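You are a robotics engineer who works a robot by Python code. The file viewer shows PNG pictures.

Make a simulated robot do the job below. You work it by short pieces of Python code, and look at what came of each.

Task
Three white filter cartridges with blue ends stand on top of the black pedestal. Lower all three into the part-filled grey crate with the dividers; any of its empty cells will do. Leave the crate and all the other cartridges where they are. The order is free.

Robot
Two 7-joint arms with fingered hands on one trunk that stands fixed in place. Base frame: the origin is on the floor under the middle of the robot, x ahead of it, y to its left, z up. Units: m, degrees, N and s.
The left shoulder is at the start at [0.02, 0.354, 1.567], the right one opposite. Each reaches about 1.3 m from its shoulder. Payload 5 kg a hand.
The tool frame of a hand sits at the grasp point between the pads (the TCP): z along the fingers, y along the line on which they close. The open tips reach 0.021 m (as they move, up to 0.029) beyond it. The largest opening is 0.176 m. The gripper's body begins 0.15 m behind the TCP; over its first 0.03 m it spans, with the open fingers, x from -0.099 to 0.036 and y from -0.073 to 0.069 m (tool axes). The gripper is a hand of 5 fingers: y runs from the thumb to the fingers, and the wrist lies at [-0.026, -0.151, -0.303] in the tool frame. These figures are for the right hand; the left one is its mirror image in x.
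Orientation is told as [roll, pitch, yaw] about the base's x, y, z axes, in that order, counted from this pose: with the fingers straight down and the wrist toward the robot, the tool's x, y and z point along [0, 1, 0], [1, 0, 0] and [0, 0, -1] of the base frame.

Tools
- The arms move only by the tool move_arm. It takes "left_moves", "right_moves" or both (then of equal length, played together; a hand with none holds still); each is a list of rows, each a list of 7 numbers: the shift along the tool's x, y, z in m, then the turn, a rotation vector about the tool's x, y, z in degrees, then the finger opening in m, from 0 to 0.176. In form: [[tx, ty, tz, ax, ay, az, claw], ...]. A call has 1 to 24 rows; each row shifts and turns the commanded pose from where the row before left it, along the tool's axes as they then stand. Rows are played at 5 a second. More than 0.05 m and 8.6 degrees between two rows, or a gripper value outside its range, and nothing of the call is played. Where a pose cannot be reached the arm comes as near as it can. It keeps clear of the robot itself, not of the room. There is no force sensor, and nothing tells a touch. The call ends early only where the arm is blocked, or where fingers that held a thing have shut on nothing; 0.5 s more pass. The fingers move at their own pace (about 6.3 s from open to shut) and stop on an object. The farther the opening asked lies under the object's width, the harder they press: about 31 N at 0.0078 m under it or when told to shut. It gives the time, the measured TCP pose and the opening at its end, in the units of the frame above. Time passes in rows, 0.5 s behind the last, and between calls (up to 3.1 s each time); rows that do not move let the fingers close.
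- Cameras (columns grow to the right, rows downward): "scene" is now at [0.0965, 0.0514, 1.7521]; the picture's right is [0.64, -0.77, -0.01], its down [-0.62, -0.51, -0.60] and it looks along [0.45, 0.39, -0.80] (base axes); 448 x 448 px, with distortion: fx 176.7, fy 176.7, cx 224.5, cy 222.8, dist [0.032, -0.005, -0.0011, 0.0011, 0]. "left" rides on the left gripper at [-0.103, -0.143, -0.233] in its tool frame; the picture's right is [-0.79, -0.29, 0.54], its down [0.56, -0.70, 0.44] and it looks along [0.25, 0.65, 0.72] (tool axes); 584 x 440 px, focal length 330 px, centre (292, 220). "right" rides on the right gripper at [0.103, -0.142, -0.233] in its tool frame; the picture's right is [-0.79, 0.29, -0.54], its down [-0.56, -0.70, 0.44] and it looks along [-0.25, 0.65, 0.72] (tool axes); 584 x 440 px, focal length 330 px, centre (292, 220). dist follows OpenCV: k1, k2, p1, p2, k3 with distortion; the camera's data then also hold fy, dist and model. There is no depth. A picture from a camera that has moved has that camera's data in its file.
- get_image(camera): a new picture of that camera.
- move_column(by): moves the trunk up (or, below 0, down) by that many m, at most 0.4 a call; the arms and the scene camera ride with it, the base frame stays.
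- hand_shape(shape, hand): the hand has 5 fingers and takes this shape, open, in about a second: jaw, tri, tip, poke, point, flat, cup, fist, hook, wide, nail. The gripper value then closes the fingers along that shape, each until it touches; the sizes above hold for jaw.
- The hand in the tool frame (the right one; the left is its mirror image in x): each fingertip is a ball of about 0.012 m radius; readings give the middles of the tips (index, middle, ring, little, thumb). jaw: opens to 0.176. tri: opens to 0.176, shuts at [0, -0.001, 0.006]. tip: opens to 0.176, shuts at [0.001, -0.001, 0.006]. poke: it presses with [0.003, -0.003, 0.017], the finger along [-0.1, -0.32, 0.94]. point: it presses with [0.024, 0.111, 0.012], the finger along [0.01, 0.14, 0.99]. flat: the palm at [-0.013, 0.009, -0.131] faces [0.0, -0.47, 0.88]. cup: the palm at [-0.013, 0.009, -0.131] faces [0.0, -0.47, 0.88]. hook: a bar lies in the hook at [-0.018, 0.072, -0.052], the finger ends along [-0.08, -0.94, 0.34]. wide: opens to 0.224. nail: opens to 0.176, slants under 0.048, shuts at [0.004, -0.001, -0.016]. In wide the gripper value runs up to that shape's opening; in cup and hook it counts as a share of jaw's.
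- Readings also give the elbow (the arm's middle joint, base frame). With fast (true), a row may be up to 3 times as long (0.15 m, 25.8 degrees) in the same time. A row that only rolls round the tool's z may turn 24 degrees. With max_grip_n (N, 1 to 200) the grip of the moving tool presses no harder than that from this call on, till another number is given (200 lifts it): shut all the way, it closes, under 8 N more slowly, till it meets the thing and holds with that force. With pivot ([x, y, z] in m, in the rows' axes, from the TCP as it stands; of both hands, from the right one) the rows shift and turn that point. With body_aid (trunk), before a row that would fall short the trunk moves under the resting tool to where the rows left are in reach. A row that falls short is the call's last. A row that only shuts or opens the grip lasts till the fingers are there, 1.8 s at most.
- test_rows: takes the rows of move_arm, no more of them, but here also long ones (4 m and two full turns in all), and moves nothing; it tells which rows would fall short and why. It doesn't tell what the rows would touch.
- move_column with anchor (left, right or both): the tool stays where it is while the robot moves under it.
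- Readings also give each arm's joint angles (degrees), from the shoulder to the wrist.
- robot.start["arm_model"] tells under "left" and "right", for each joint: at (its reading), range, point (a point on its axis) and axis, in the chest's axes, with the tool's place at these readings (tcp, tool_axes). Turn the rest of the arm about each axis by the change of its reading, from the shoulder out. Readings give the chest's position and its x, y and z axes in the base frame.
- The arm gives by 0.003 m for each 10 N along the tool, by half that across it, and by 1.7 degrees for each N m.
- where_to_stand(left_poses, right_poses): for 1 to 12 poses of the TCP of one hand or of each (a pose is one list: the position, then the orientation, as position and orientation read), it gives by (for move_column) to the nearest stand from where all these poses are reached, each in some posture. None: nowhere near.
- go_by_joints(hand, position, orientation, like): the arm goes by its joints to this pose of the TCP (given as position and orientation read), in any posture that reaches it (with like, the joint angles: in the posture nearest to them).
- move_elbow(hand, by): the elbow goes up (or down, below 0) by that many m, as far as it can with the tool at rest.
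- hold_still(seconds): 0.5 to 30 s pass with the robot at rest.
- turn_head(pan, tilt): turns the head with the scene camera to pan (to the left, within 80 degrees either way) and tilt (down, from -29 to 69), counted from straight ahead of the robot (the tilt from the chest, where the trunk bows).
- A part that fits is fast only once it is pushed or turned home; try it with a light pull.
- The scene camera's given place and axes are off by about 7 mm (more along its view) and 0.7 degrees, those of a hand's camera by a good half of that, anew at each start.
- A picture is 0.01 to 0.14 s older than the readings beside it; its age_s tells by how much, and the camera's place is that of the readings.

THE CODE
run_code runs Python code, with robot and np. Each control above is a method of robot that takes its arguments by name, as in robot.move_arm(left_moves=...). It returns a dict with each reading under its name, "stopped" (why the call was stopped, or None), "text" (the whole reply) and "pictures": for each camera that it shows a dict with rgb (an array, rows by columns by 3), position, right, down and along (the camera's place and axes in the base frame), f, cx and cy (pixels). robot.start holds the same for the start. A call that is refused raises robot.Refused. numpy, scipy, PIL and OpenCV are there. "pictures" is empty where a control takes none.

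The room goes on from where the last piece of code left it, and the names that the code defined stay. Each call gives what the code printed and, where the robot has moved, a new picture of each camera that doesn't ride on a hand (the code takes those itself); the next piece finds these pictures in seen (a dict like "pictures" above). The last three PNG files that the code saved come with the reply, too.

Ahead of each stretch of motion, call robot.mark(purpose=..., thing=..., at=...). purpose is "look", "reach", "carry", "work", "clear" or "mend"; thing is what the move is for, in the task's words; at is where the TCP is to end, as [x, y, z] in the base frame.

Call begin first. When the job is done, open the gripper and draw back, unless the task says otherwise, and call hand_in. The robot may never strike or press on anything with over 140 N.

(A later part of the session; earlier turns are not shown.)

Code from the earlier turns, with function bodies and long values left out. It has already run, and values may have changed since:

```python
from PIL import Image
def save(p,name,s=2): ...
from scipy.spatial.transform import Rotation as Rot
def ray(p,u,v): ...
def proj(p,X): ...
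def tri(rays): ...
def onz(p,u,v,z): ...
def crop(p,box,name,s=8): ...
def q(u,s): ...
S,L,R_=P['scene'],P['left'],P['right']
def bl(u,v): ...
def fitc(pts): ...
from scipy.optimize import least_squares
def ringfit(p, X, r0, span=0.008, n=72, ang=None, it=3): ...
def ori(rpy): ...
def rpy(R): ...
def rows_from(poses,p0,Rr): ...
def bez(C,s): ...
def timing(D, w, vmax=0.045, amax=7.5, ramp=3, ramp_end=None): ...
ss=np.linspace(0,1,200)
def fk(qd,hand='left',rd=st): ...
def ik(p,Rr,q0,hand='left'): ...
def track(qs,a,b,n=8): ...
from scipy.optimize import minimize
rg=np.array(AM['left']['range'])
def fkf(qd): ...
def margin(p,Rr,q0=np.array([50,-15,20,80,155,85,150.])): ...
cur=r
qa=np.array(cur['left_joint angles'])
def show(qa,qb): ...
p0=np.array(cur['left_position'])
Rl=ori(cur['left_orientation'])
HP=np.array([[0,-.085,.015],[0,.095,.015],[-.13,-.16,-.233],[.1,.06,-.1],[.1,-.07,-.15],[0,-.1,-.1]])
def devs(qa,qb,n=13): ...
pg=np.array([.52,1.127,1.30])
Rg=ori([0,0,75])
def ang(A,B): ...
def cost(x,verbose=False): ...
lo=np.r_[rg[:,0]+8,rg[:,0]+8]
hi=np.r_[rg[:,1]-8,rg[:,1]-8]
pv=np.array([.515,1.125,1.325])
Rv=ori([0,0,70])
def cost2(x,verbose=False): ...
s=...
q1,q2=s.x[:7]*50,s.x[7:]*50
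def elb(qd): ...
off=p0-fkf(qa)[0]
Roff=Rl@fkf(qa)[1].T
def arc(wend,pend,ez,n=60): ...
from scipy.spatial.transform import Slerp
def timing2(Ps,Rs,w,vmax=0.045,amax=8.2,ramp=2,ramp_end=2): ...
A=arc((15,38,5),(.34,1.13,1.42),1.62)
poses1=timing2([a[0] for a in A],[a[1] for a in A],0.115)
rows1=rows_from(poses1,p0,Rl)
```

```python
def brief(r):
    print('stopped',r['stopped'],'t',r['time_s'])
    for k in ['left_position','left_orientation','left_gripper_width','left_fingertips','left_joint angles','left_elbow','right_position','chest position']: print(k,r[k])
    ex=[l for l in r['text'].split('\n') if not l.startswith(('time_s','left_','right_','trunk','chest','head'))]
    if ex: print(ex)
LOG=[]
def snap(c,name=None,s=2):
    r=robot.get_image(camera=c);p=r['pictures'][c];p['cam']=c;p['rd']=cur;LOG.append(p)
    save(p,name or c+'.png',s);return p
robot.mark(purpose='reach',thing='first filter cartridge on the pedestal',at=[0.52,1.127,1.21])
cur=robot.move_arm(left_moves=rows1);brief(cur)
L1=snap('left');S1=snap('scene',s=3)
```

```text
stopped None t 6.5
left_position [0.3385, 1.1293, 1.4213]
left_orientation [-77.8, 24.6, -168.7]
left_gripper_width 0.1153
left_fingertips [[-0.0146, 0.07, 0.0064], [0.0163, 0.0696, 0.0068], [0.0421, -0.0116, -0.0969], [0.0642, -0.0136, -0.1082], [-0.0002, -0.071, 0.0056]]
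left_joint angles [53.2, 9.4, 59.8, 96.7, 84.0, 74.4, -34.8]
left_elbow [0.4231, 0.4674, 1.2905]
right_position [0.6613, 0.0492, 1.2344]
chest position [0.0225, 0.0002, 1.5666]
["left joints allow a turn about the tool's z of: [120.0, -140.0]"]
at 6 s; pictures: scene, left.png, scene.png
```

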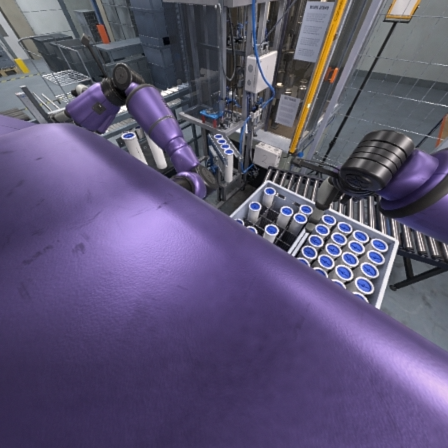

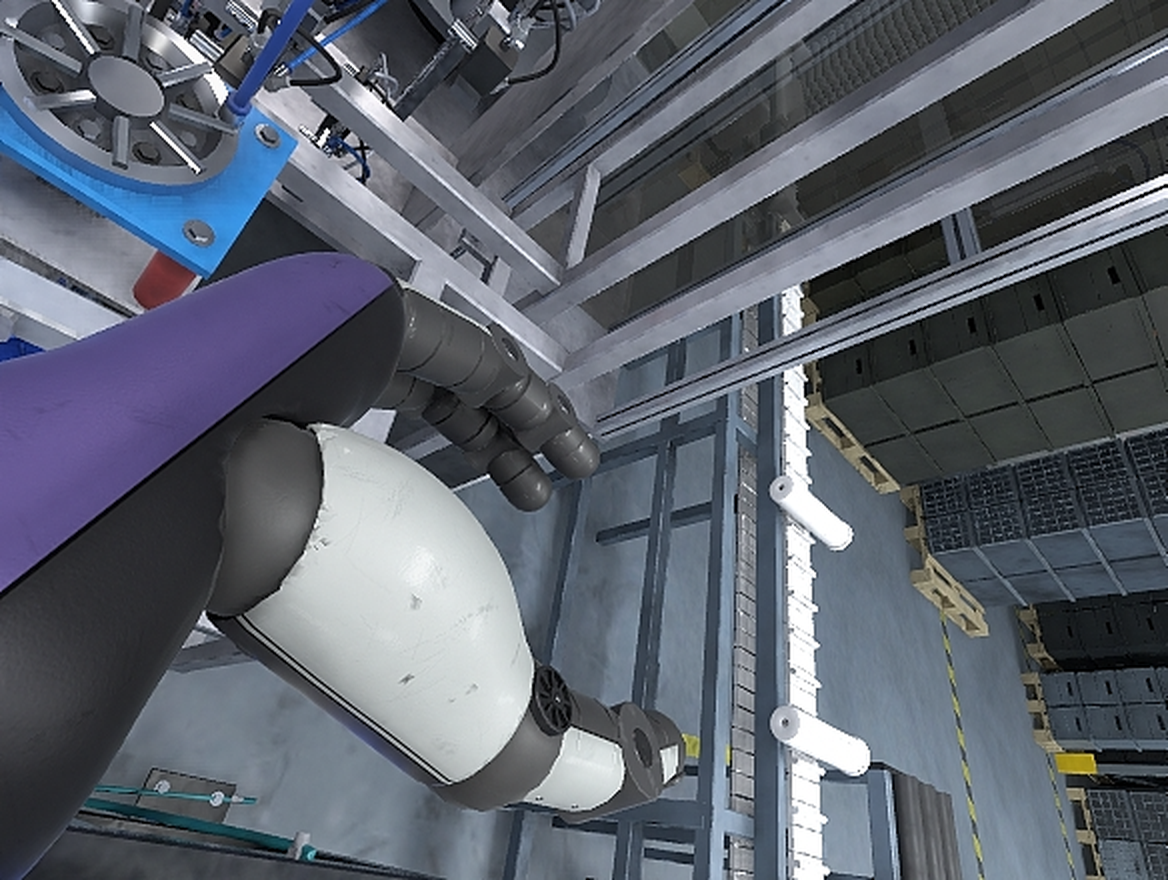

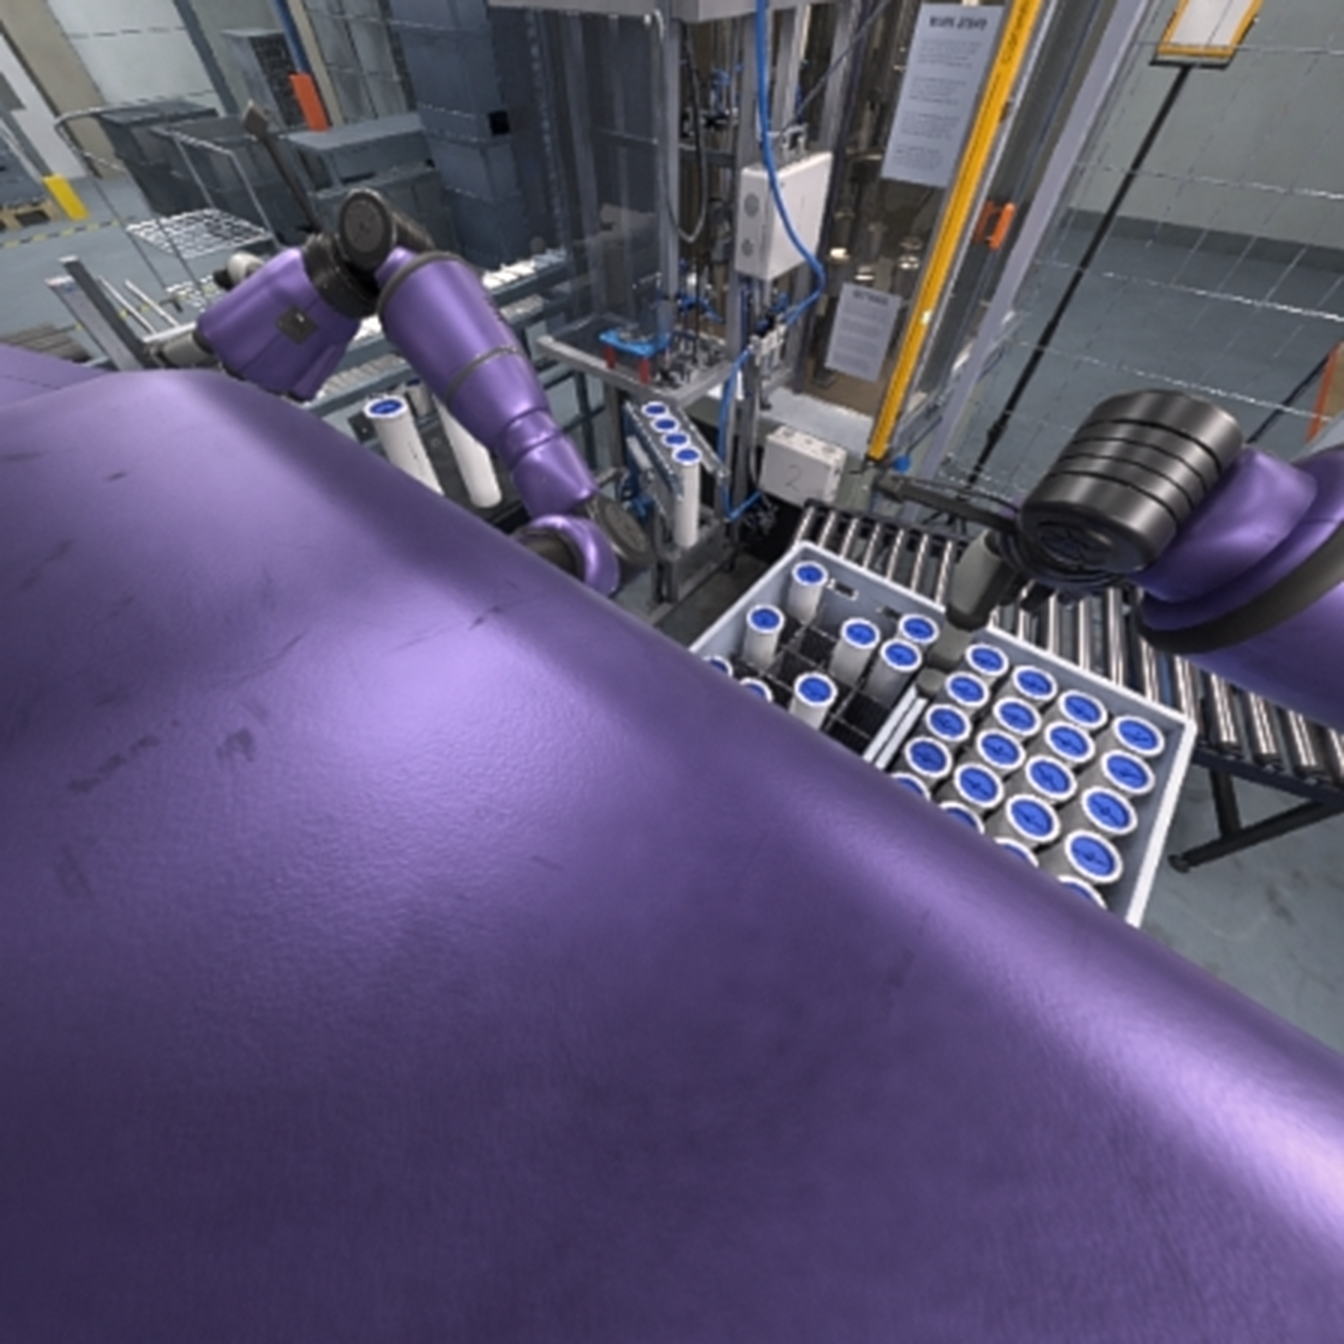

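```python
XA=onz(S1,q(385,3),q(407,3),1.23);print(ringfit(S1,XA,0.039))
for uv in [(70,262),(140,360),(40,340)]:
    o,d=ray(S1,q(uv[0],3),q(uv[1],3))
    for t in (1.2,1.5,2,2.5,3,3.5): print(uv,(o+t*d).round(2),(proj(L1,o+t*d)*2).round(0),(proj(L,o+t*d)*2).round(0))
qc=np.array(cur['left_joint angles'])
for pv_,o_ in [(pv,[0,0,70]),((.5,1.15,1.36),[0,-20,75]),((.5,1.15,1.36),[0,-35,85])]:
  for g in ([60,18,55,83,-45,-90,-30],[88,18,80,83,-62,-68,-35],[105,18,95,83,-80,-50,-35],[120,20,110,84,-100,-35,-35]):
    qb,e=ik(np.array(pv_),ori(o_),np.array(g,float));print(o_,qb.round(0),elb(qb).round(2),np.round(devs(qc,qb),3))
```

```text
(array([0.5172, 1.1357, 1.23  ]), np.float64(0.040642811344763184), np.float64(0.0018503533462296065))
(70, 262) [0.24 1.21 1.5 ] [[840. 439.]] [[-1226.   613.]]
(70, 262) [0.28 1.51 1.43] [[937. 683.]] [[-728.  952.]]
(70, 262) [0.34 1.99 1.33] [[1005.  850.]] [[-550. 1072.]]
(70, 262) [0.4  2.47 1.22] [[1036.  927.]] [[-490. 1113.]]
(70, 262) [0.46 2.96 1.12] [[1054.  972.]] [[-459. 1134.]]
(70, 262) [0.53 3.44 1.01] [[1065. 1001.]] [[-441. 1147.]]
(140, 360) [0.23 1.19 1.39] [[643. 456.]] [[-205.  698.]]
(140, 360) [0.27 1.47 1.3 ] [[760. 667.]] [[-195.  923.]]
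(140, 360) [0.33 1.94 1.15] [[845. 819.]] [[-190. 1030.]]
(140, 360) [0.38 2.42 1.  ] [[886. 891.]] [[-189. 1070.]]
(140, 360) [0.44 2.89 0.84] [[909. 933.]] [[-188. 1091.]]
(140, 360) [0.5  3.36 0.69] [[925. 961.]] [[-187. 1105.]]
(40, 340) [0.16 1.21 1.43] [[728. 348.]] [[-1013.  1267.]]
(40, 340) [0.17 1.5  1.35] [[827. 565.]] [[-587. 1297.]]
(40, 340) [0.19 1.98 1.22] [[899. 723.]] [[-448. 1307.]]
(40, 340) [0.22 2.46 1.09] [[934. 799.]] [[-403. 1310.]]
(40, 340) [0.24 2.94 0.96] [[954. 844.]] [[-380. 1312.]]
(40, 340) [0.27 3.42 0.82] [[967. 874.]] [[-366. 1313.]]
[0, 0, 70] [ 65.  25.  62.  83. -45. -88. -19.] [0.43 0.59 1.4 ] [0.399 1.31  1.01  0.   ]
[0, 0, 70] [ 86.  18.  80.  83. -66. -69. -32.] [0.48 0.54 1.54] [0.342 1.31  0.898 0.   ]
[0, 0, 70] [104.  17.  95.  83. -82. -52. -38.] [0.47 0.53 1.68] [0.288 1.31  0.835 0.   ]
[0, 0, 70] [ 120.   20.  109.   84. -101.  -35.  -37.] [0.42 0.56 1.79] [0.258 1.31  0.827 0.   ]
[0, -20, 75] [ 58.  18.  62.  98. -39. -73. -18.] [0.42 0.54 1.33] [0.363 1.317 0.9   0.   ]
[0, -20, 75] [ 80.  10.  79.  98. -50. -55. -37.] [0.5  0.48 1.49] [0.305 1.317 0.774 0.   ]
[0, -20, 75] [ 94.   9.  90.  98. -54. -43. -50.] [0.51 0.47 1.6 ] [0.26  1.317 0.704 0.   ]
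[0, -20, 75] [104.  10.  98.  98. -55. -35. -59.] [0.49 0.47 1.68] [0.232 1.317 0.667 0.   ]
[0, -35, 85] [ 49.  10.  60. 102. -46. -55.  -2.] [0.4  0.48 1.26] [0.341 1.299 0.861 0.   ]
[0, -35, 85] [ 71.   2.  78. 102. -48. -37. -25.] [0.49 0.41 1.41] [0.265 1.299 0.695 0.   ]
[0, -35, 85] [ 79.   1.  85. 102. -46. -30. -36.] [0.51 0.4  1.47] [0.23  1.299 0.634 0.   ]
[0, -35, 85] [ 82.   1.  89. 102. -44. -27. -41.] [0.51 0.4  1.5 ] [0.214 1.299 0.607 0.   ]
at 6 s; pictures: none, as the robot has not moved
```

```python
qn=np.array([75,21,70,83,-55,-80,-25.])
def cost3(x,verbose=False):
    q2=x*50
    d,zm,ln,sink=devs(qc,q2,13);p2,R2=fkf(q2)
    c=ln+np.linalg.norm(p2-pv)+0.004*ang(R2,Rv)+0.002*(np.linalg.norm(q2-qc)+np.linalg.norm(q2-qn))
    c+=500*max(0,d-0.16)**2+500*max(0,1.325-zm)**2+300*max(0,sink-0.005)**2
    if verbose: print(q2.round(0),p2,rpy(R2).round(0),d,zm,ln,sink,c,ang(R2,Rv))
    return c
lo7=rg[:,0]+8.;hi7=rg[:,1]-8.;hi7[5]=-28
for x0 in ([82,1,89,102,-44,-29,-41],[70,10,75,95,0,-30,-60]):
    s=minimize(cost3,np.array(x0)/50,bounds=list(zip(lo7/50,hi7/50)),method='SLSQP',options={'maxiter':300});cost3(s.x,True)
q2=s.x*50;show(qc,q2)
print([fk(qc*(1-t)+q2*t)[2][5].round(2) for t in np.linspace(0,1,6)])
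```

```text
[ 66.  -5.  95. 112.  44. -28. -76.] [0.4801 1.1197 1.3971] [-54. -53. 122.] 0.0854534515877883 1.323895512098617 0.29063087766170853 0.0 1.175027230171579 72.77998863756048
[ 66.  -5.  94. 112.  45. -28. -76.] [0.4796 1.12   1.3976] [-54. -54. 122.] 0.0854004126416688 1.3239259446546359 0.2887312219978751 0.0 1.1749980416602712 72.94607918613112
0.0 [0.32 1.13 1.42] dev 0.0 thumb [0.41 1.16 1.47] fing [0.21 1.12 1.37] cam [0.42 0.94 1.62] elb [0.42 0.47 1.29]
0.1 [0.31 1.15 1.45] dev 0.03 thumb [0.41 1.17 1.48] fing [0.2  1.14 1.41] cam [0.42 0.94 1.62] elb [0.43 0.46 1.29]
0.2 [0.31 1.16 1.47] dev 0.05 thumb [0.41 1.17 1.49] fing [0.19 1.17 1.44] cam [0.43 0.94 1.62] elb [0.43 0.44 1.3 ]
0.3 [0.31 1.17 1.48] dev 0.07 thumb [0.42 1.17 1.49] fing [0.19 1.18 1.47] cam [0.44 0.94 1.61] elb [0.44 0.43 1.31]
0.4 [0.32 1.17 1.49] dev 0.08 thumb [0.43 1.17 1.48] fing [0.2 1.2 1.5] cam [0.45 0.93 1.6 ] elb [0.45 0.42 1.31]
0.5 [0.33 1.18 1.49] dev 0.09 thumb [0.44 1.17 1.46] fing [0.22 1.21 1.52] cam [0.46 0.93 1.58] elb [0.45 0.41 1.32]
0.6 [0.35 1.18 1.49] dev 0.08 thumb [0.45 1.16 1.44] fing [0.25 1.21 1.54] cam [0.47 0.92 1.55] elb [0.46 0.4  1.33]
0.7 [0.38 1.17 1.48] dev 0.08 thumb [0.47 1.14 1.42] fing [0.29 1.22 1.54] cam [0.49 0.9  1.52] elb [0.46 0.39 1.33]
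0.8 [0.41 1.16 1.46] dev 0.06 thumb [0.49 1.13 1.38] fing [0.34 1.22 1.54] cam [0.5  0.88 1.49] elb [0.47 0.37 1.34]
0.9 [0.44 1.14 1.43] dev 0.03 thumb [0.5  1.1  1.35] fing [0.39 1.21 1.52] cam [0.5  0.86 1.45] elb [0.47 0.36 1.35]
1.0 [0.48 1.12 1.4 ] dev 0.0 thumb [0.52 1.07 1.31] fing [0.45 1.19 1.49] cam [0.51 0.83 1.41] elb [0.47 0.35 1.36]
[array([0.49, 0.86, 1.52]), array([0.46, 0.86, 1.5 ]), array([0.44, 0.86, 1.47]), array([0.41, 0.84, 1.44]), array([0.39, 0.83, 1.4 ]), array([0.37, 0.8 , 1.37])]
at 6 s; pictures: none, as the robot has not moved
```

```python
hi7[5]=-40;hi7[4]=0
s=minimize(cost3,np.array([70,0,85,100,-5,-42,-50])/50,bounds=list(zip(lo7/50,hi7/50)),method='SLSQP',options={'maxiter':300});cost3(s.x,True)
q2=s.x*50;show(qc,q2)
print([fk(qc*(1-t)+q2*t)[2][5].round(2) for t in np.linspace(0,1,6)])
```

```text
[  82.    0.   85.  121.    0.  -40. -102.] [0.3741 1.1356 1.5198] [ 36. -51.  52.] 0.16219013278677039 1.3294868523641867 0.4133160771201149 0.0 1.4478302207813132 59.63102024470149
0.0 [0.32 1.13 1.42] dev 0.0 thumb [0.41 1.16 1.47] fing [0.21 1.12 1.37] cam [0.42 0.94 1.62] elb [0.42 0.47 1.29]
0.1 [0.3  1.14 1.49] dev 0.05 thumb [0.4  1.16 1.52] fing [0.18 1.14 1.46] cam [0.43 0.94 1.65] elb [0.44 0.46 1.31]
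0.2 [0.28 1.15 1.55] dev 0.1 thumb [0.39 1.17 1.55] fing [0.16 1.15 1.54] cam [0.44 0.94 1.67] elb [0.45 0.45 1.33]
0.3 [0.27 1.15 1.59] dev 0.13 thumb [0.38 1.17 1.57] fing [0.15 1.15 1.62] cam [0.45 0.93 1.68] elb [0.46 0.45 1.35]
0.4 [0.27 1.15 1.63] dev 0.15 thumb [0.37 1.16 1.58] fing [0.16 1.16 1.68] cam [0.46 0.93 1.68] elb [0.47 0.44 1.37]
0.5 [0.28 1.15 1.65] dev 0.16 thumb [0.36 1.16 1.58] fing [0.18 1.17 1.72] cam [0.47 0.93 1.66] elb [0.48 0.43 1.39]
0.6 [0.29 1.16 1.65] dev 0.16 thumb [0.35 1.16 1.56] fing [0.22 1.18 1.75] cam [0.47 0.93 1.64] elb [0.49 0.42 1.41]
0.7 [0.31 1.16 1.64] dev 0.14 thumb [0.35 1.15 1.54] fing [0.27 1.2  1.75] cam [0.47 0.92 1.6 ] elb [0.5  0.42 1.43]
0.8 [0.33 1.16 1.61] dev 0.11 thumb [0.34 1.13 1.51] fing [0.32 1.21 1.72] cam [0.47 0.91 1.56] elb [0.5  0.41 1.45]
0.9 [0.35 1.15 1.57] dev 0.06 thumb [0.34 1.12 1.47] fing [0.37 1.21 1.68] cam [0.45 0.88 1.52] elb [0.51 0.4  1.47]
1.0 [0.37 1.14 1.52] dev 0.0 thumb [0.33 1.09 1.43] fing [0.42 1.2  1.61] cam [0.43 0.85 1.49] elb [0.51 0.39 1.5 ]
[array([0.49, 0.86, 1.52]), array([0.45, 0.86, 1.55]), array([0.42, 0.85, 1.57]), array([0.38, 0.84, 1.57]), array([0.34, 0.83, 1.57]), array([0.32, 0.8 , 1.56])]
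at 6 s; pictures: none, as the robot has not moved
```

```python
hi7[5]=-48;hi7[4]=150
s=minimize(cost3,np.array([70,0,85,100,10,-50,-60])/50,bounds=list(zip(lo7/50,hi7/50)),method='SLSQP',options={'maxiter':300});cost3(s.x,True)
q2=s.x*50;show(qc,q2)
print([fk(qc*(1-t)+q2*t)[2][5].round(2) for t in np.linspace(0,1,6)])
p2,R2=fkf(q2)
for j1 in (40,55,70,85,100,115):
    f=lambda x:np.r_[(fkf(x)[0]-p2)*1000,(fkf(x)[1]-R2).ravel()*200,x[0]-j1]
    x=least_squares(f,q2).x;print(x.round(0),elb(x).round(2))
```

```text
[ 63.   2.  98. 111.  43. -48. -65.] [0.4845 1.1237 1.3964] [-61. -53. 113.] 0.12884088813322736 1.3239028657854877 0.3771528706772711 0.0 1.267616843000402 73.49997411049642
0.0 [0.32 1.13 1.42] dev 0.0 thumb [0.41 1.16 1.47] fing [0.21 1.12 1.37] cam [0.42 0.94 1.62] elb [0.42 0.47 1.29]
0.1 [0.3  1.16 1.46] dev 0.04 thumb [0.41 1.17 1.49] fing [0.19 1.15 1.42] cam [0.42 0.94 1.62] elb [0.43 0.46 1.29]
0.2 [0.3  1.17 1.49] dev 0.08 thumb [0.41 1.18 1.51] fing [0.18 1.18 1.46] cam [0.42 0.95 1.62] elb [0.43 0.46 1.3 ]
0.3 [0.3  1.19 1.51] dev 0.11 thumb [0.41 1.19 1.51] fing [0.18 1.21 1.51] cam [0.42 0.94 1.61] elb [0.43 0.45 1.3 ]
0.4 [0.31 1.2  1.53] dev 0.12 thumb [0.42 1.19 1.51] fing [0.19 1.22 1.54] cam [0.43 0.94 1.6 ] elb [0.44 0.45 1.31]
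0.5 [0.33 1.2  1.53] dev 0.13 thumb [0.43 1.19 1.5 ] fing [0.22 1.24 1.57] cam [0.43 0.93 1.58] elb [0.44 0.44 1.31]
0.6 [0.35 1.2  1.53] dev 0.13 thumb [0.45 1.18 1.48] fing [0.25 1.24 1.58] cam [0.44 0.92 1.55] elb [0.45 0.43 1.32]
0.7 [0.38 1.19 1.51] dev 0.11 thumb [0.47 1.16 1.44] fing [0.3  1.25 1.58] cam [0.44 0.91 1.52] elb [0.45 0.43 1.32]
0.8 [0.42 1.18 1.48] dev 0.09 thumb [0.48 1.14 1.4 ] fing [0.35 1.24 1.56] cam [0.45 0.89 1.48] elb [0.45 0.42 1.33]
0.9 [0.45 1.16 1.44] dev 0.05 thumb [0.5  1.11 1.36] fing [0.41 1.22 1.53] cam [0.45 0.86 1.44] elb [0.46 0.41 1.33]
1.0 [0.48 1.12 1.4 ] dev 0.0 thumb [0.52 1.07 1.31] fing [0.46 1.2  1.49] cam [0.44 0.84 1.4 ] elb [0.46 0.41 1.34]
[array([0.49, 0.86, 1.52]), array([0.45, 0.87, 1.5 ]), array([0.41, 0.88, 1.47]), array([0.37, 0.87, 1.43]), array([0.33, 0.86, 1.39]), array([0.3 , 0.84, 1.35])]
[ 40.   2.  81. 111.  35. -32. -35.] [0.34 0.41 1.19]
[ 55.   1.  92. 111.  42. -42. -56.] [0.43 0.4  1.28]
[ 70.   3. 103. 111.  43. -53. -72.] [0.48 0.42 1.39]
[ 85.   8. 113. 111.  41. -65. -87.] [0.51 0.46 1.51]
[ 100.   16.  123.  111.   35.  -76. -102.] [0.49 0.52 1.63]
[ 115.   27.  131.  111.   26.  -85. -119.] [0.42 0.6  1.73]
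at 6 s; pictures: none, as the robot has not moved
```

```python
Xp,e=tri([ray(L,q(847,2),q(597,2)),ray(L1,q(207,2),q(277,2))]);print('plate corner',Xp,e)
assert Xp[2]<1.18
cur=robot.go_by_joints(hand='left',position=[0.50,1.124,1.40],orientation=[float(x) for x in rpy(R2)],like=[float(x) for x in q2]);brief(cur)
L2=snap('left');S2=snap('scene',s=3)
```

```text
plate corner [0.1838 0.9593 1.2324] [0.0023175274656098877, 0.002317527465609536]
Traceback (most recent call last):
  File "code20", line 3, in <module>
    assert Xp[2]<1.18
           ^^^^^^^^^^
AssertionError
at 6 s; pictures: none, as the robot has not moved
```

```python
def cost4(x):
    w=fk(x*50)[2][5];return cost3(x)+300*max(0,0.37-w[0])**2+300*max(0,1.42-w[2])**2
hi7[5]=-45
s=minimize(cost4,q2/50,bounds=list(zip(lo7/50,hi7/50)),method='SLSQP',options={'maxiter':300});cost3(s.x,True)
q2=s.x*50;show(qc,q2)
print([fk(qc*(1-t)+q2*t)[2][5].round(2) for t in np.linspace(0,1,6)])
p2,R2=fkf(q2)
for j1 in (40,55,70,85,100,115):
    f=lambda x:np.r_[(fkf(x)[0]-p2)*1000,(fkf(x)[1]-R2).ravel()*200,x[0]-j1]
    x=least_squares(f,q2).x;print(x.round(0),elb(x).round(2))
```

```text
[ 81.  -1. 101. 112.  28. -45. -91.] [0.5244 1.1171 1.4024] [-26. -57.  90.] 0.126490976202234 1.3239328700612278 0.40547956741681584 0.0 1.2760230011471645 60.58989779601795
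0.0 [0.32 1.13 1.42] dev 0.0 thumb [0.41 1.16 1.47] fing [0.21 1.12 1.37] cam [0.42 0.94 1.62] elb [0.42 0.47 1.29]
0.1 [0.3  1.15 1.46] dev 0.05 thumb [0.41 1.17 1.49] fing [0.19 1.15 1.42] cam [0.42 0.95 1.63] elb [0.43 0.46 1.31]
0.2 [0.3  1.17 1.49] dev 0.08 thumb [0.4  1.18 1.51] fing [0.18 1.17 1.48] cam [0.43 0.95 1.64] elb [0.45 0.45 1.32]
0.3 [0.3  1.18 1.52] dev 0.11 thumb [0.41 1.19 1.51] fing [0.18 1.19 1.52] cam [0.44 0.95 1.64] elb [0.46 0.44 1.34]
0.4 [0.3  1.19 1.53] dev 0.12 thumb [0.41 1.19 1.5 ] fing [0.19 1.21 1.56] cam [0.45 0.95 1.62] elb [0.47 0.44 1.36]
0.5 [0.32 1.19 1.53] dev 0.13 thumb [0.42 1.18 1.49] fing [0.22 1.23 1.58] cam [0.46 0.95 1.6 ] elb [0.48 0.43 1.38]
0.6 [0.35 1.2  1.52] dev 0.12 thumb [0.44 1.18 1.46] fing [0.26 1.24 1.59] cam [0.48 0.94 1.57] elb [0.49 0.42 1.4 ]
0.7 [0.39 1.19 1.51] dev 0.11 thumb [0.46 1.16 1.43] fing [0.31 1.25 1.59] cam [0.49 0.92 1.54] elb [0.49 0.41 1.42]
0.8 [0.43 1.18 1.48] dev 0.09 thumb [0.48 1.14 1.39] fing [0.38 1.24 1.57] cam [0.5 0.9 1.5] elb [0.5  0.4  1.44]
0.9 [0.48 1.15 1.44] dev 0.05 thumb [0.5  1.11 1.35] fing [0.45 1.23 1.54] cam [0.51 0.87 1.46] elb [0.51 0.39 1.46]
1.0 [0.52 1.12 1.4 ] dev 0.0 thumb [0.53 1.06 1.31] fing [0.53 1.19 1.5 ] cam [0.52 0.83 1.42] elb [0.51 0.38 1.48]
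[array([0.49, 0.86, 1.52]), array([0.45, 0.87, 1.52]), array([0.42, 0.87, 1.5 ]), array([0.39, 0.86, 1.48]), array([0.38, 0.84, 1.45]), array([0.37, 0.82, 1.42])]
[ 40.   3.  69. 112.  -2. -33. -21.] [0.35 0.41 1.19]
[ 55.  -1.  80. 112.  13. -35. -51.] [0.43 0.38 1.28]
[ 70.  -2.  92. 112.  24. -40. -76.] [0.49 0.37 1.39]
[ 85.  -0. 104. 112.  29. -47. -97.] [0.52 0.39 1.51]
[ 100.    5.  115.  112.   31.  -56. -116.] [0.51 0.43 1.64]
[ 115.   14.  126.  112.   29.  -65. -135.] [0.46 0.5  1.75]
at 6 s; pictures: none, as the robot has not moved
```

```python
cur=robot.go_by_joints(hand='left',position=[0.53,1.118,1.40],orientation=[float(x) for x in rpy(R2)],like=[float(x) for x in q2]);brief(cur)
L2=snap('left');S2=snap('scene',s=3)
```

```text
stopped None t 11.7
left_position [0.5299, 1.1174, 1.4002]
left_orientation [-25.7, -56.6, 89.8]
left_gripper_width 0.1153
left_fingertips [[-0.0146, 0.07, 0.0064], [0.0163, 0.0696, 0.0068], [0.0421, -0.0116, -0.0969], [0.0642, -0.0136, -0.1082], [-0.0002, -0.071, 0.0056]]
left_joint angles [76.9, -1.0, 97.8, 113.5, 26.3, -44.8, -84.6]
left_elbow [0.5038, 0.3831, 1.4484]
right_position [0.6614, 0.0491, 1.2344]
chest position [0.0226, 0.0001, 1.5664]
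at 12 s; pictures: scene, left.png, scene.png
```

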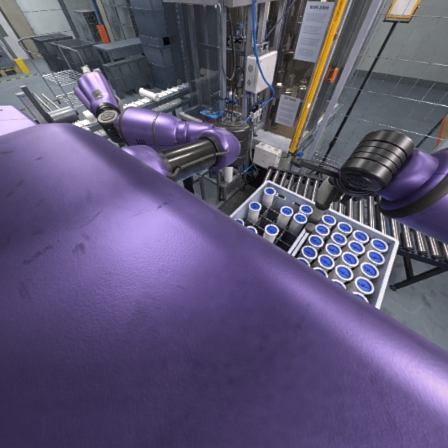

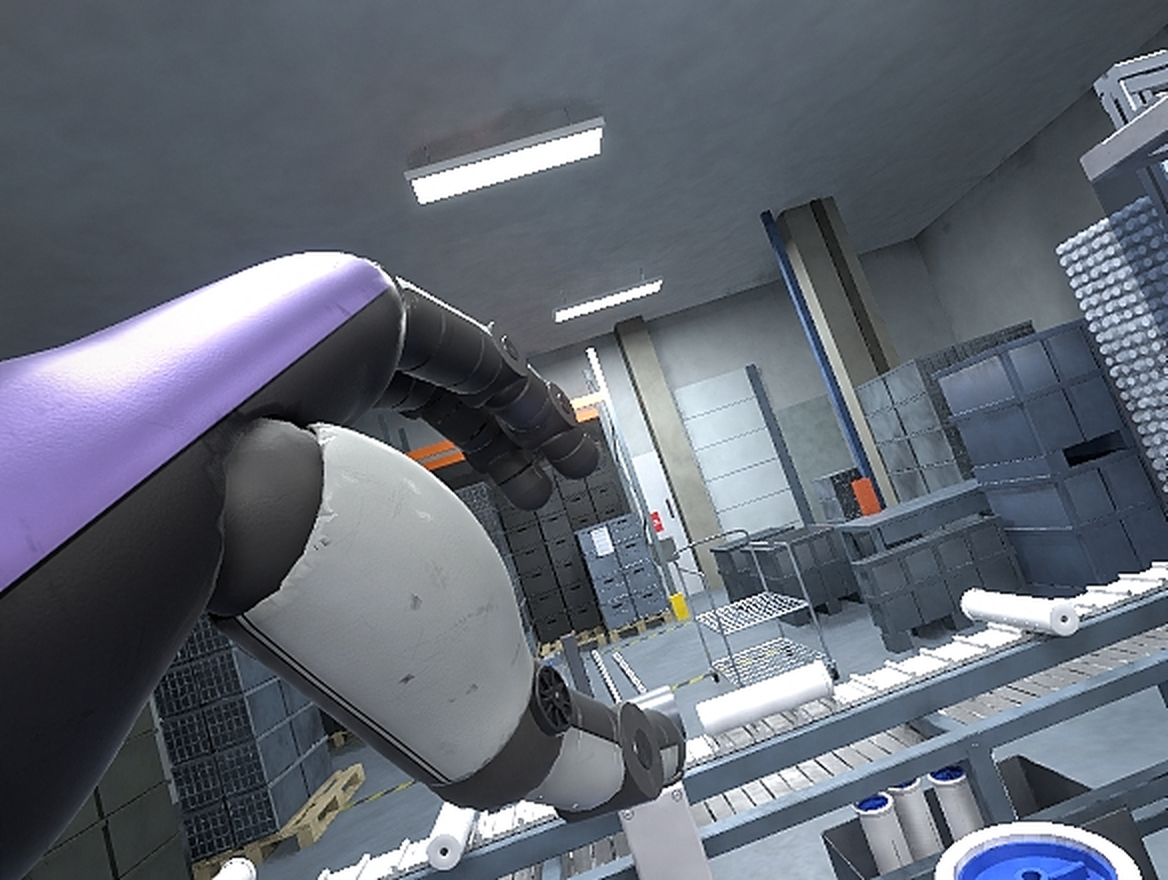

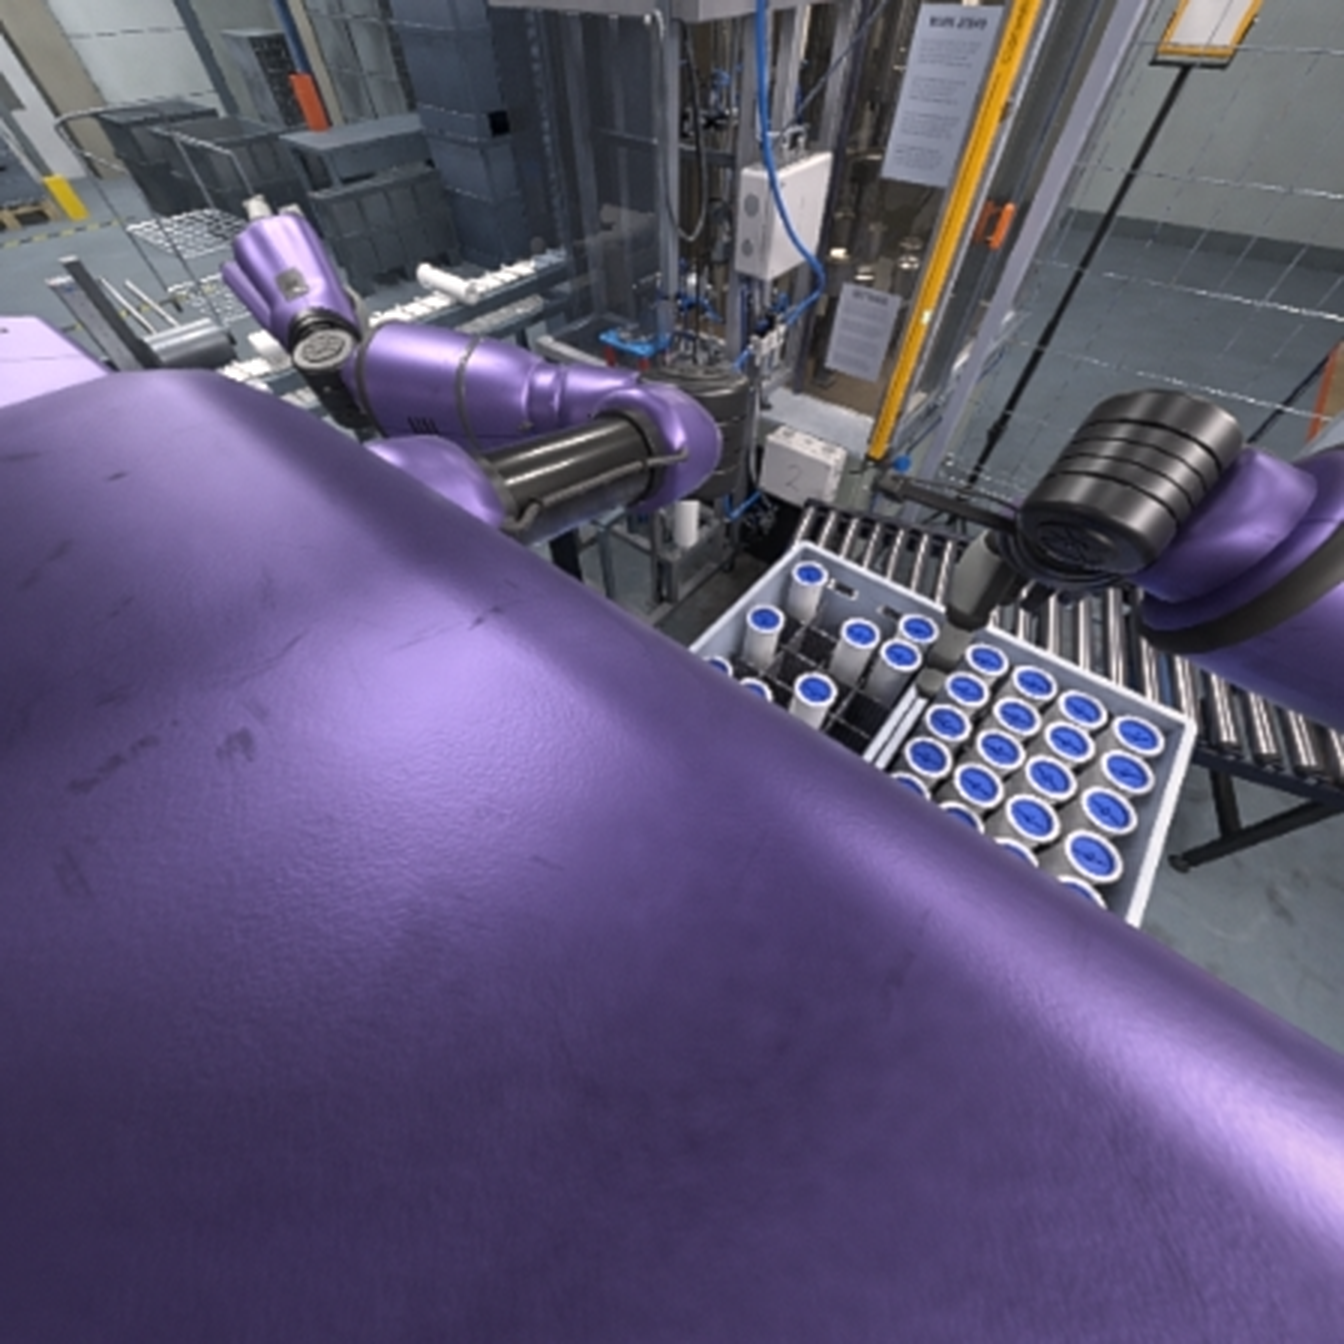

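```python
CMD=[np.array([0.53,1.118,1.40]),R2.copy()]
def play(poses,test=False,**kw):
    global cur
    rows=rows_from(poses,*CMD)
    t=robot.test_rows(left_moves=rows)['text'].split('\n')[0]
    if test or not t.startswith('every row'):
        print(len(rows),t);return False
    cur=robot.move_arm(left_moves=rows,**kw);CMD[0]=np.array(poses[-1][0],float);CMD[1]=poses[-1][1]
    print(len(rows),'rows; cmd',CMD[0],rpy(CMD[1]).round(1));brief(cur);return True
def curve(C,R1,w,**kw):
    Ps=bez([CMD[0],*C],ss);Rs=Slerp([0,1],Rot.from_matrix([CMD[1],R1]))(ss).as_matrix()
    return timing2(Ps,Rs,w,**kw)
play(curve([(0.52,1.125,1.35),(0.515,1.128,1.278)],ori([0,0,75]),0.115,amax=7))
L3=snap('left');S3=snap('scene',s=3)
```

```text
11 rows; cmd [0.515 1.128 1.278] [ 0.  0. 75.]
stopped None t 14.5
left_position [0.5139, 1.1289, 1.2785]
left_orientation [0.1, 0.1, 75.2]
left_gripper_width 0.1155
left_fingertips [[-0.0146, 0.07, 0.0064], [0.0163, 0.0696, 0.0068], [0.0421, -0.0116, -0.0969], [0.0642, -0.0136, -0.1082], [-0.0002, -0.071, 0.0056]]
left_joint angles [119.2, 21.5, 111.6, 85.2, -100.2, -29.8, -34.6]
left_elbow [0.423, 0.5682, 1.7758]
right_position [0.6613, 0.0488, 1.2345]
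chest position [0.0227, -0.0001, 1.5674]
["left joints allow a turn about the tool's z of: [100.0, -90.0]"]
at 14 s; pictures: scene, left.png, scene.png
```

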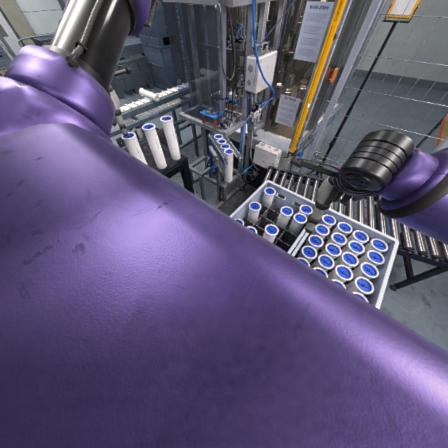

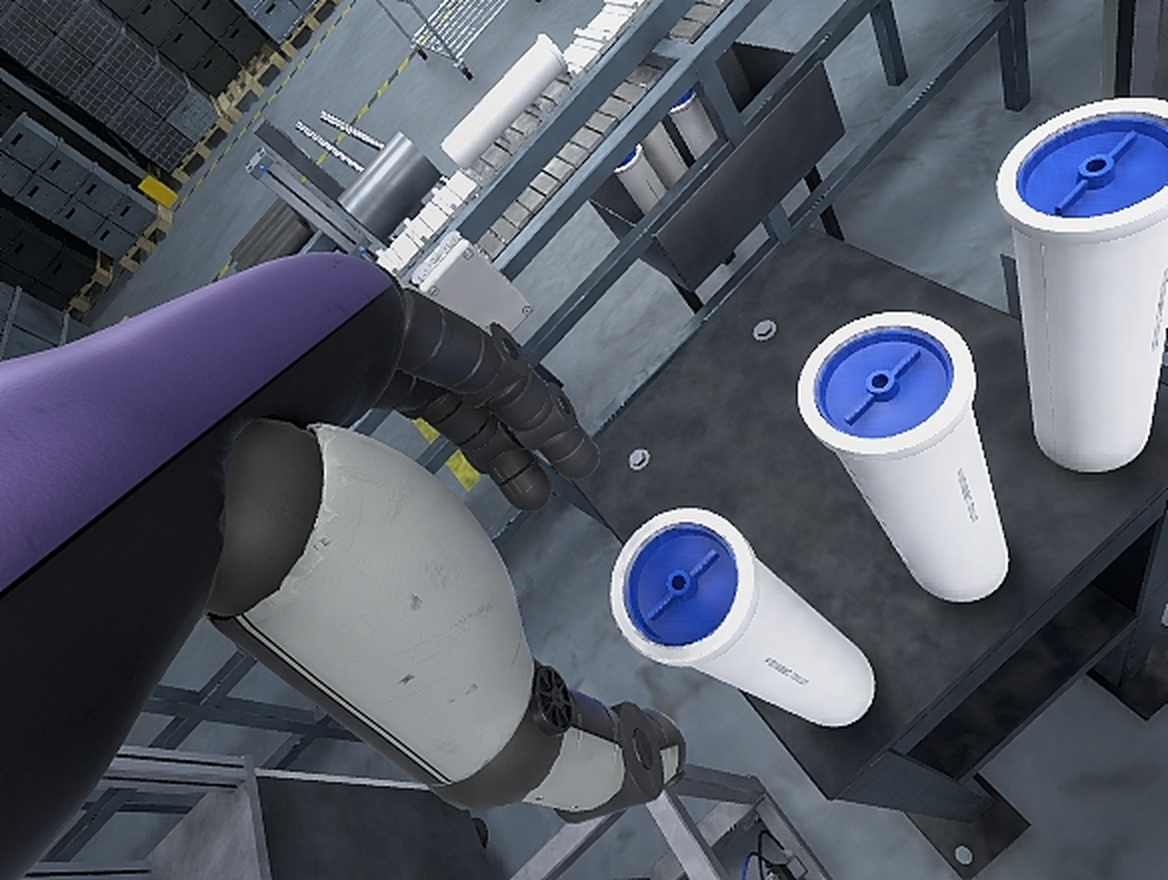

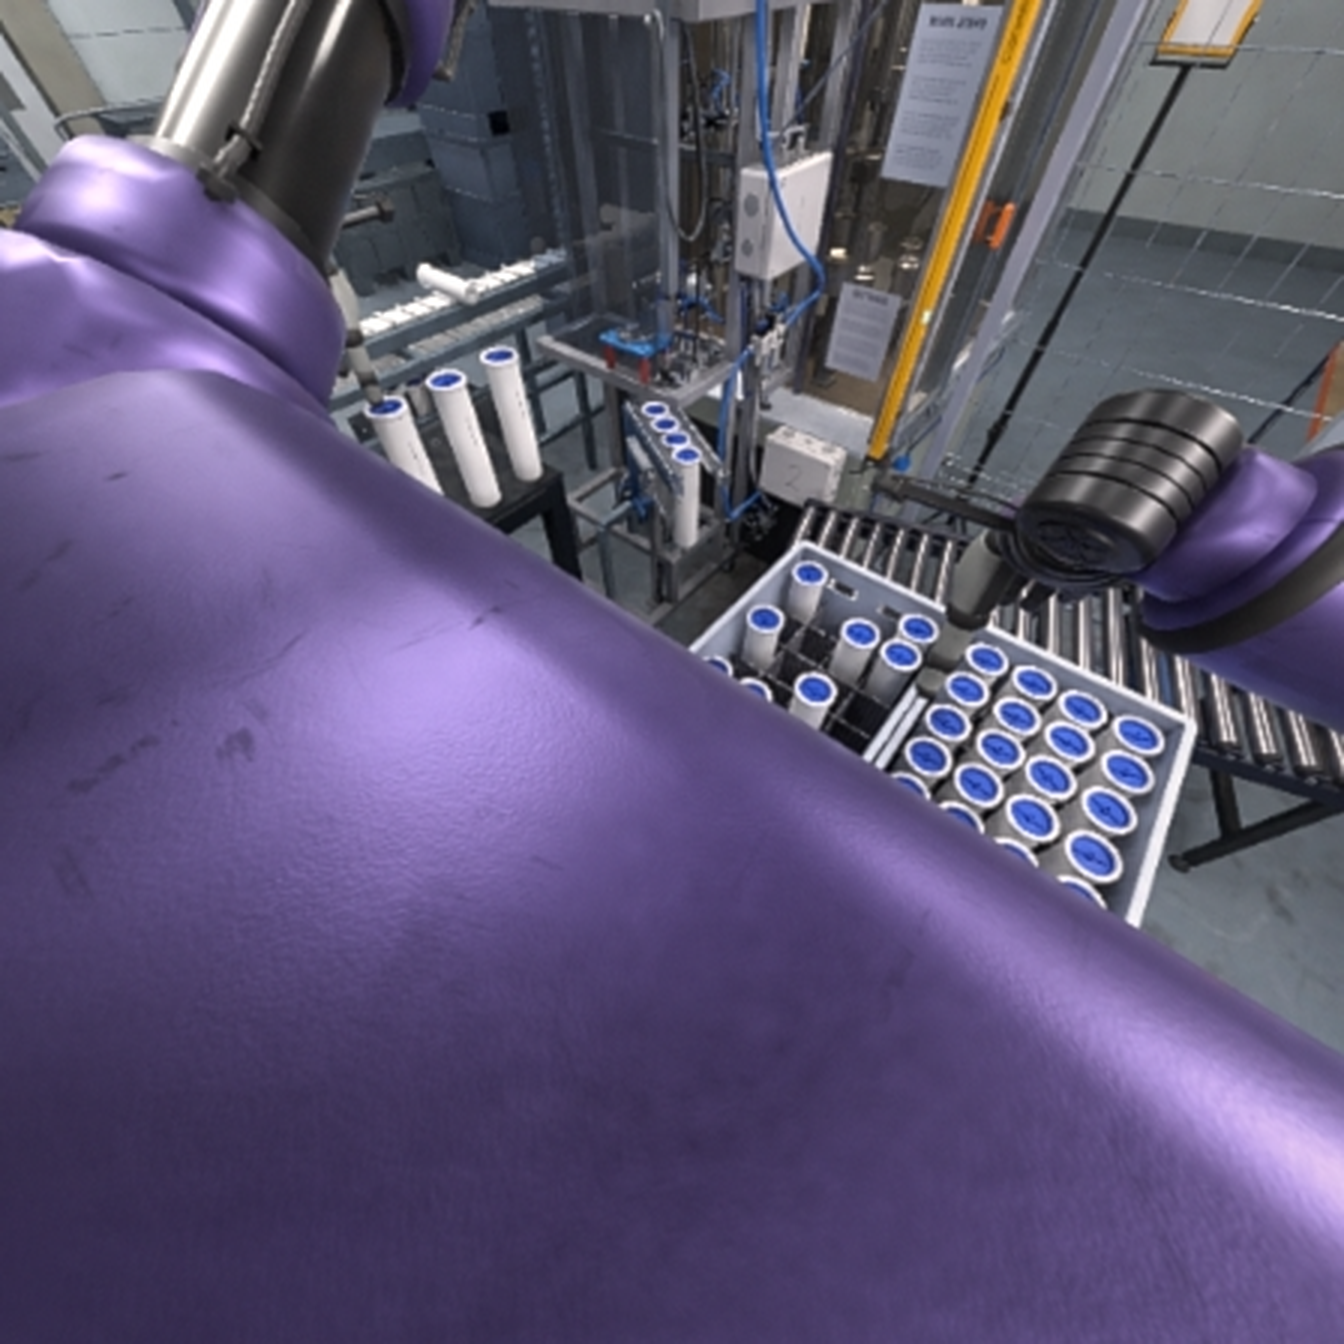

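```python
from PIL import ImageDraw
def overlay(p,box,name,s,curves=(),pts=()):
    im=Image.fromarray(p['rgb']).crop(box);im=im.resize((im.width*s,im.height*s),Image.BICUBIC);d=ImageDraw.Draw(im)
    f=lambda X:(proj(p,X)-np.array(box[:2])+0.5)*s-0.5
    for c in curves: d.line([tuple(x) for x in f(c)],fill=(255,0,0),width=1)
    for X in pts:
        u,v=f(X)[0];d.line([(u-5,v),(u+5,v)],fill=(0,255,0));d.line([(u,v-5),(u,v+5)],fill=(0,255,0))
    if name: im.save(name)
    return im
th=np.linspace(0,2*np.pi,73)
def circ(X,r,n=(0,0,1)):
    n=np.array(n,float);n/=np.linalg.norm(n);a=np.cross([0,1,0],n);a/=np.linalg.norm(a);b=np.cross(n,a)
    return np.array(X)+r*(np.outer(np.cos(th),a)+np.outer(np.sin(th),b))
def tips(rd,h='left'): return np.array(rd[h+'_position'])+np.array(rd[h+'_fingertips'])@ori(rd[h+'_orientation']).T
T=tips(L1['rd'])[[0,1,4]]
overlay(L1,(220,190,370,420),'a.png',6,[circ(t,0.012,t-L1['position']) for t in T],T)
crop(L3,(295,215,455,410),'b.png',7)
for b in [(679,581),(879,381),(1096,164)]:
    X=onz(L3,q(b[0],2),q(b[1],2),1.23);print(X)
print(tri([ray(L3,q(879,2),q(381,2)),ray(L,*bl(197,372))]),tri([ray(L3,q(1096,2),q(164,2)),ray(L,*bl(180,205))]),tri([ray(L3,q(679,2),q(581,2)),ray(L2,q(1030,2),q(876,2))]))
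print(tri([ray(L3,q(639,2),q(459,2)),ray(L,*bl(554,1121))]),tri([ray(L3,q(830,2),q(799,2)),ray(L,*bl(925,1020))]))
crop(L,(150,45,220,135),'c.png',14)
```

```text
[0.5363 1.1279 1.23  ]
[0.6693 1.1279 1.23  ]
[0.8041 1.1279 1.23  ]
(array([0.6727, 1.1331, 1.2195]), [0.000786763568085311, 0.0007867635680851081]) (array([0.8132, 1.1327, 1.2181]), [0.0017793096637800578, 0.0017793096637802137]) (array([0.582 , 1.0347, 1.3232]), [0.04479876512340884, 0.04479876512340918])
(array([0.5395, 1.2807, 1.0136]), [0.07670300277034933, 0.07670300277034978]) (array([0.4755, 1.0716, 0.9492]), [0.0027684821887410172, 0.0027684821887412367])
at 14 s; pictures: a.png, b.png, c.png
```

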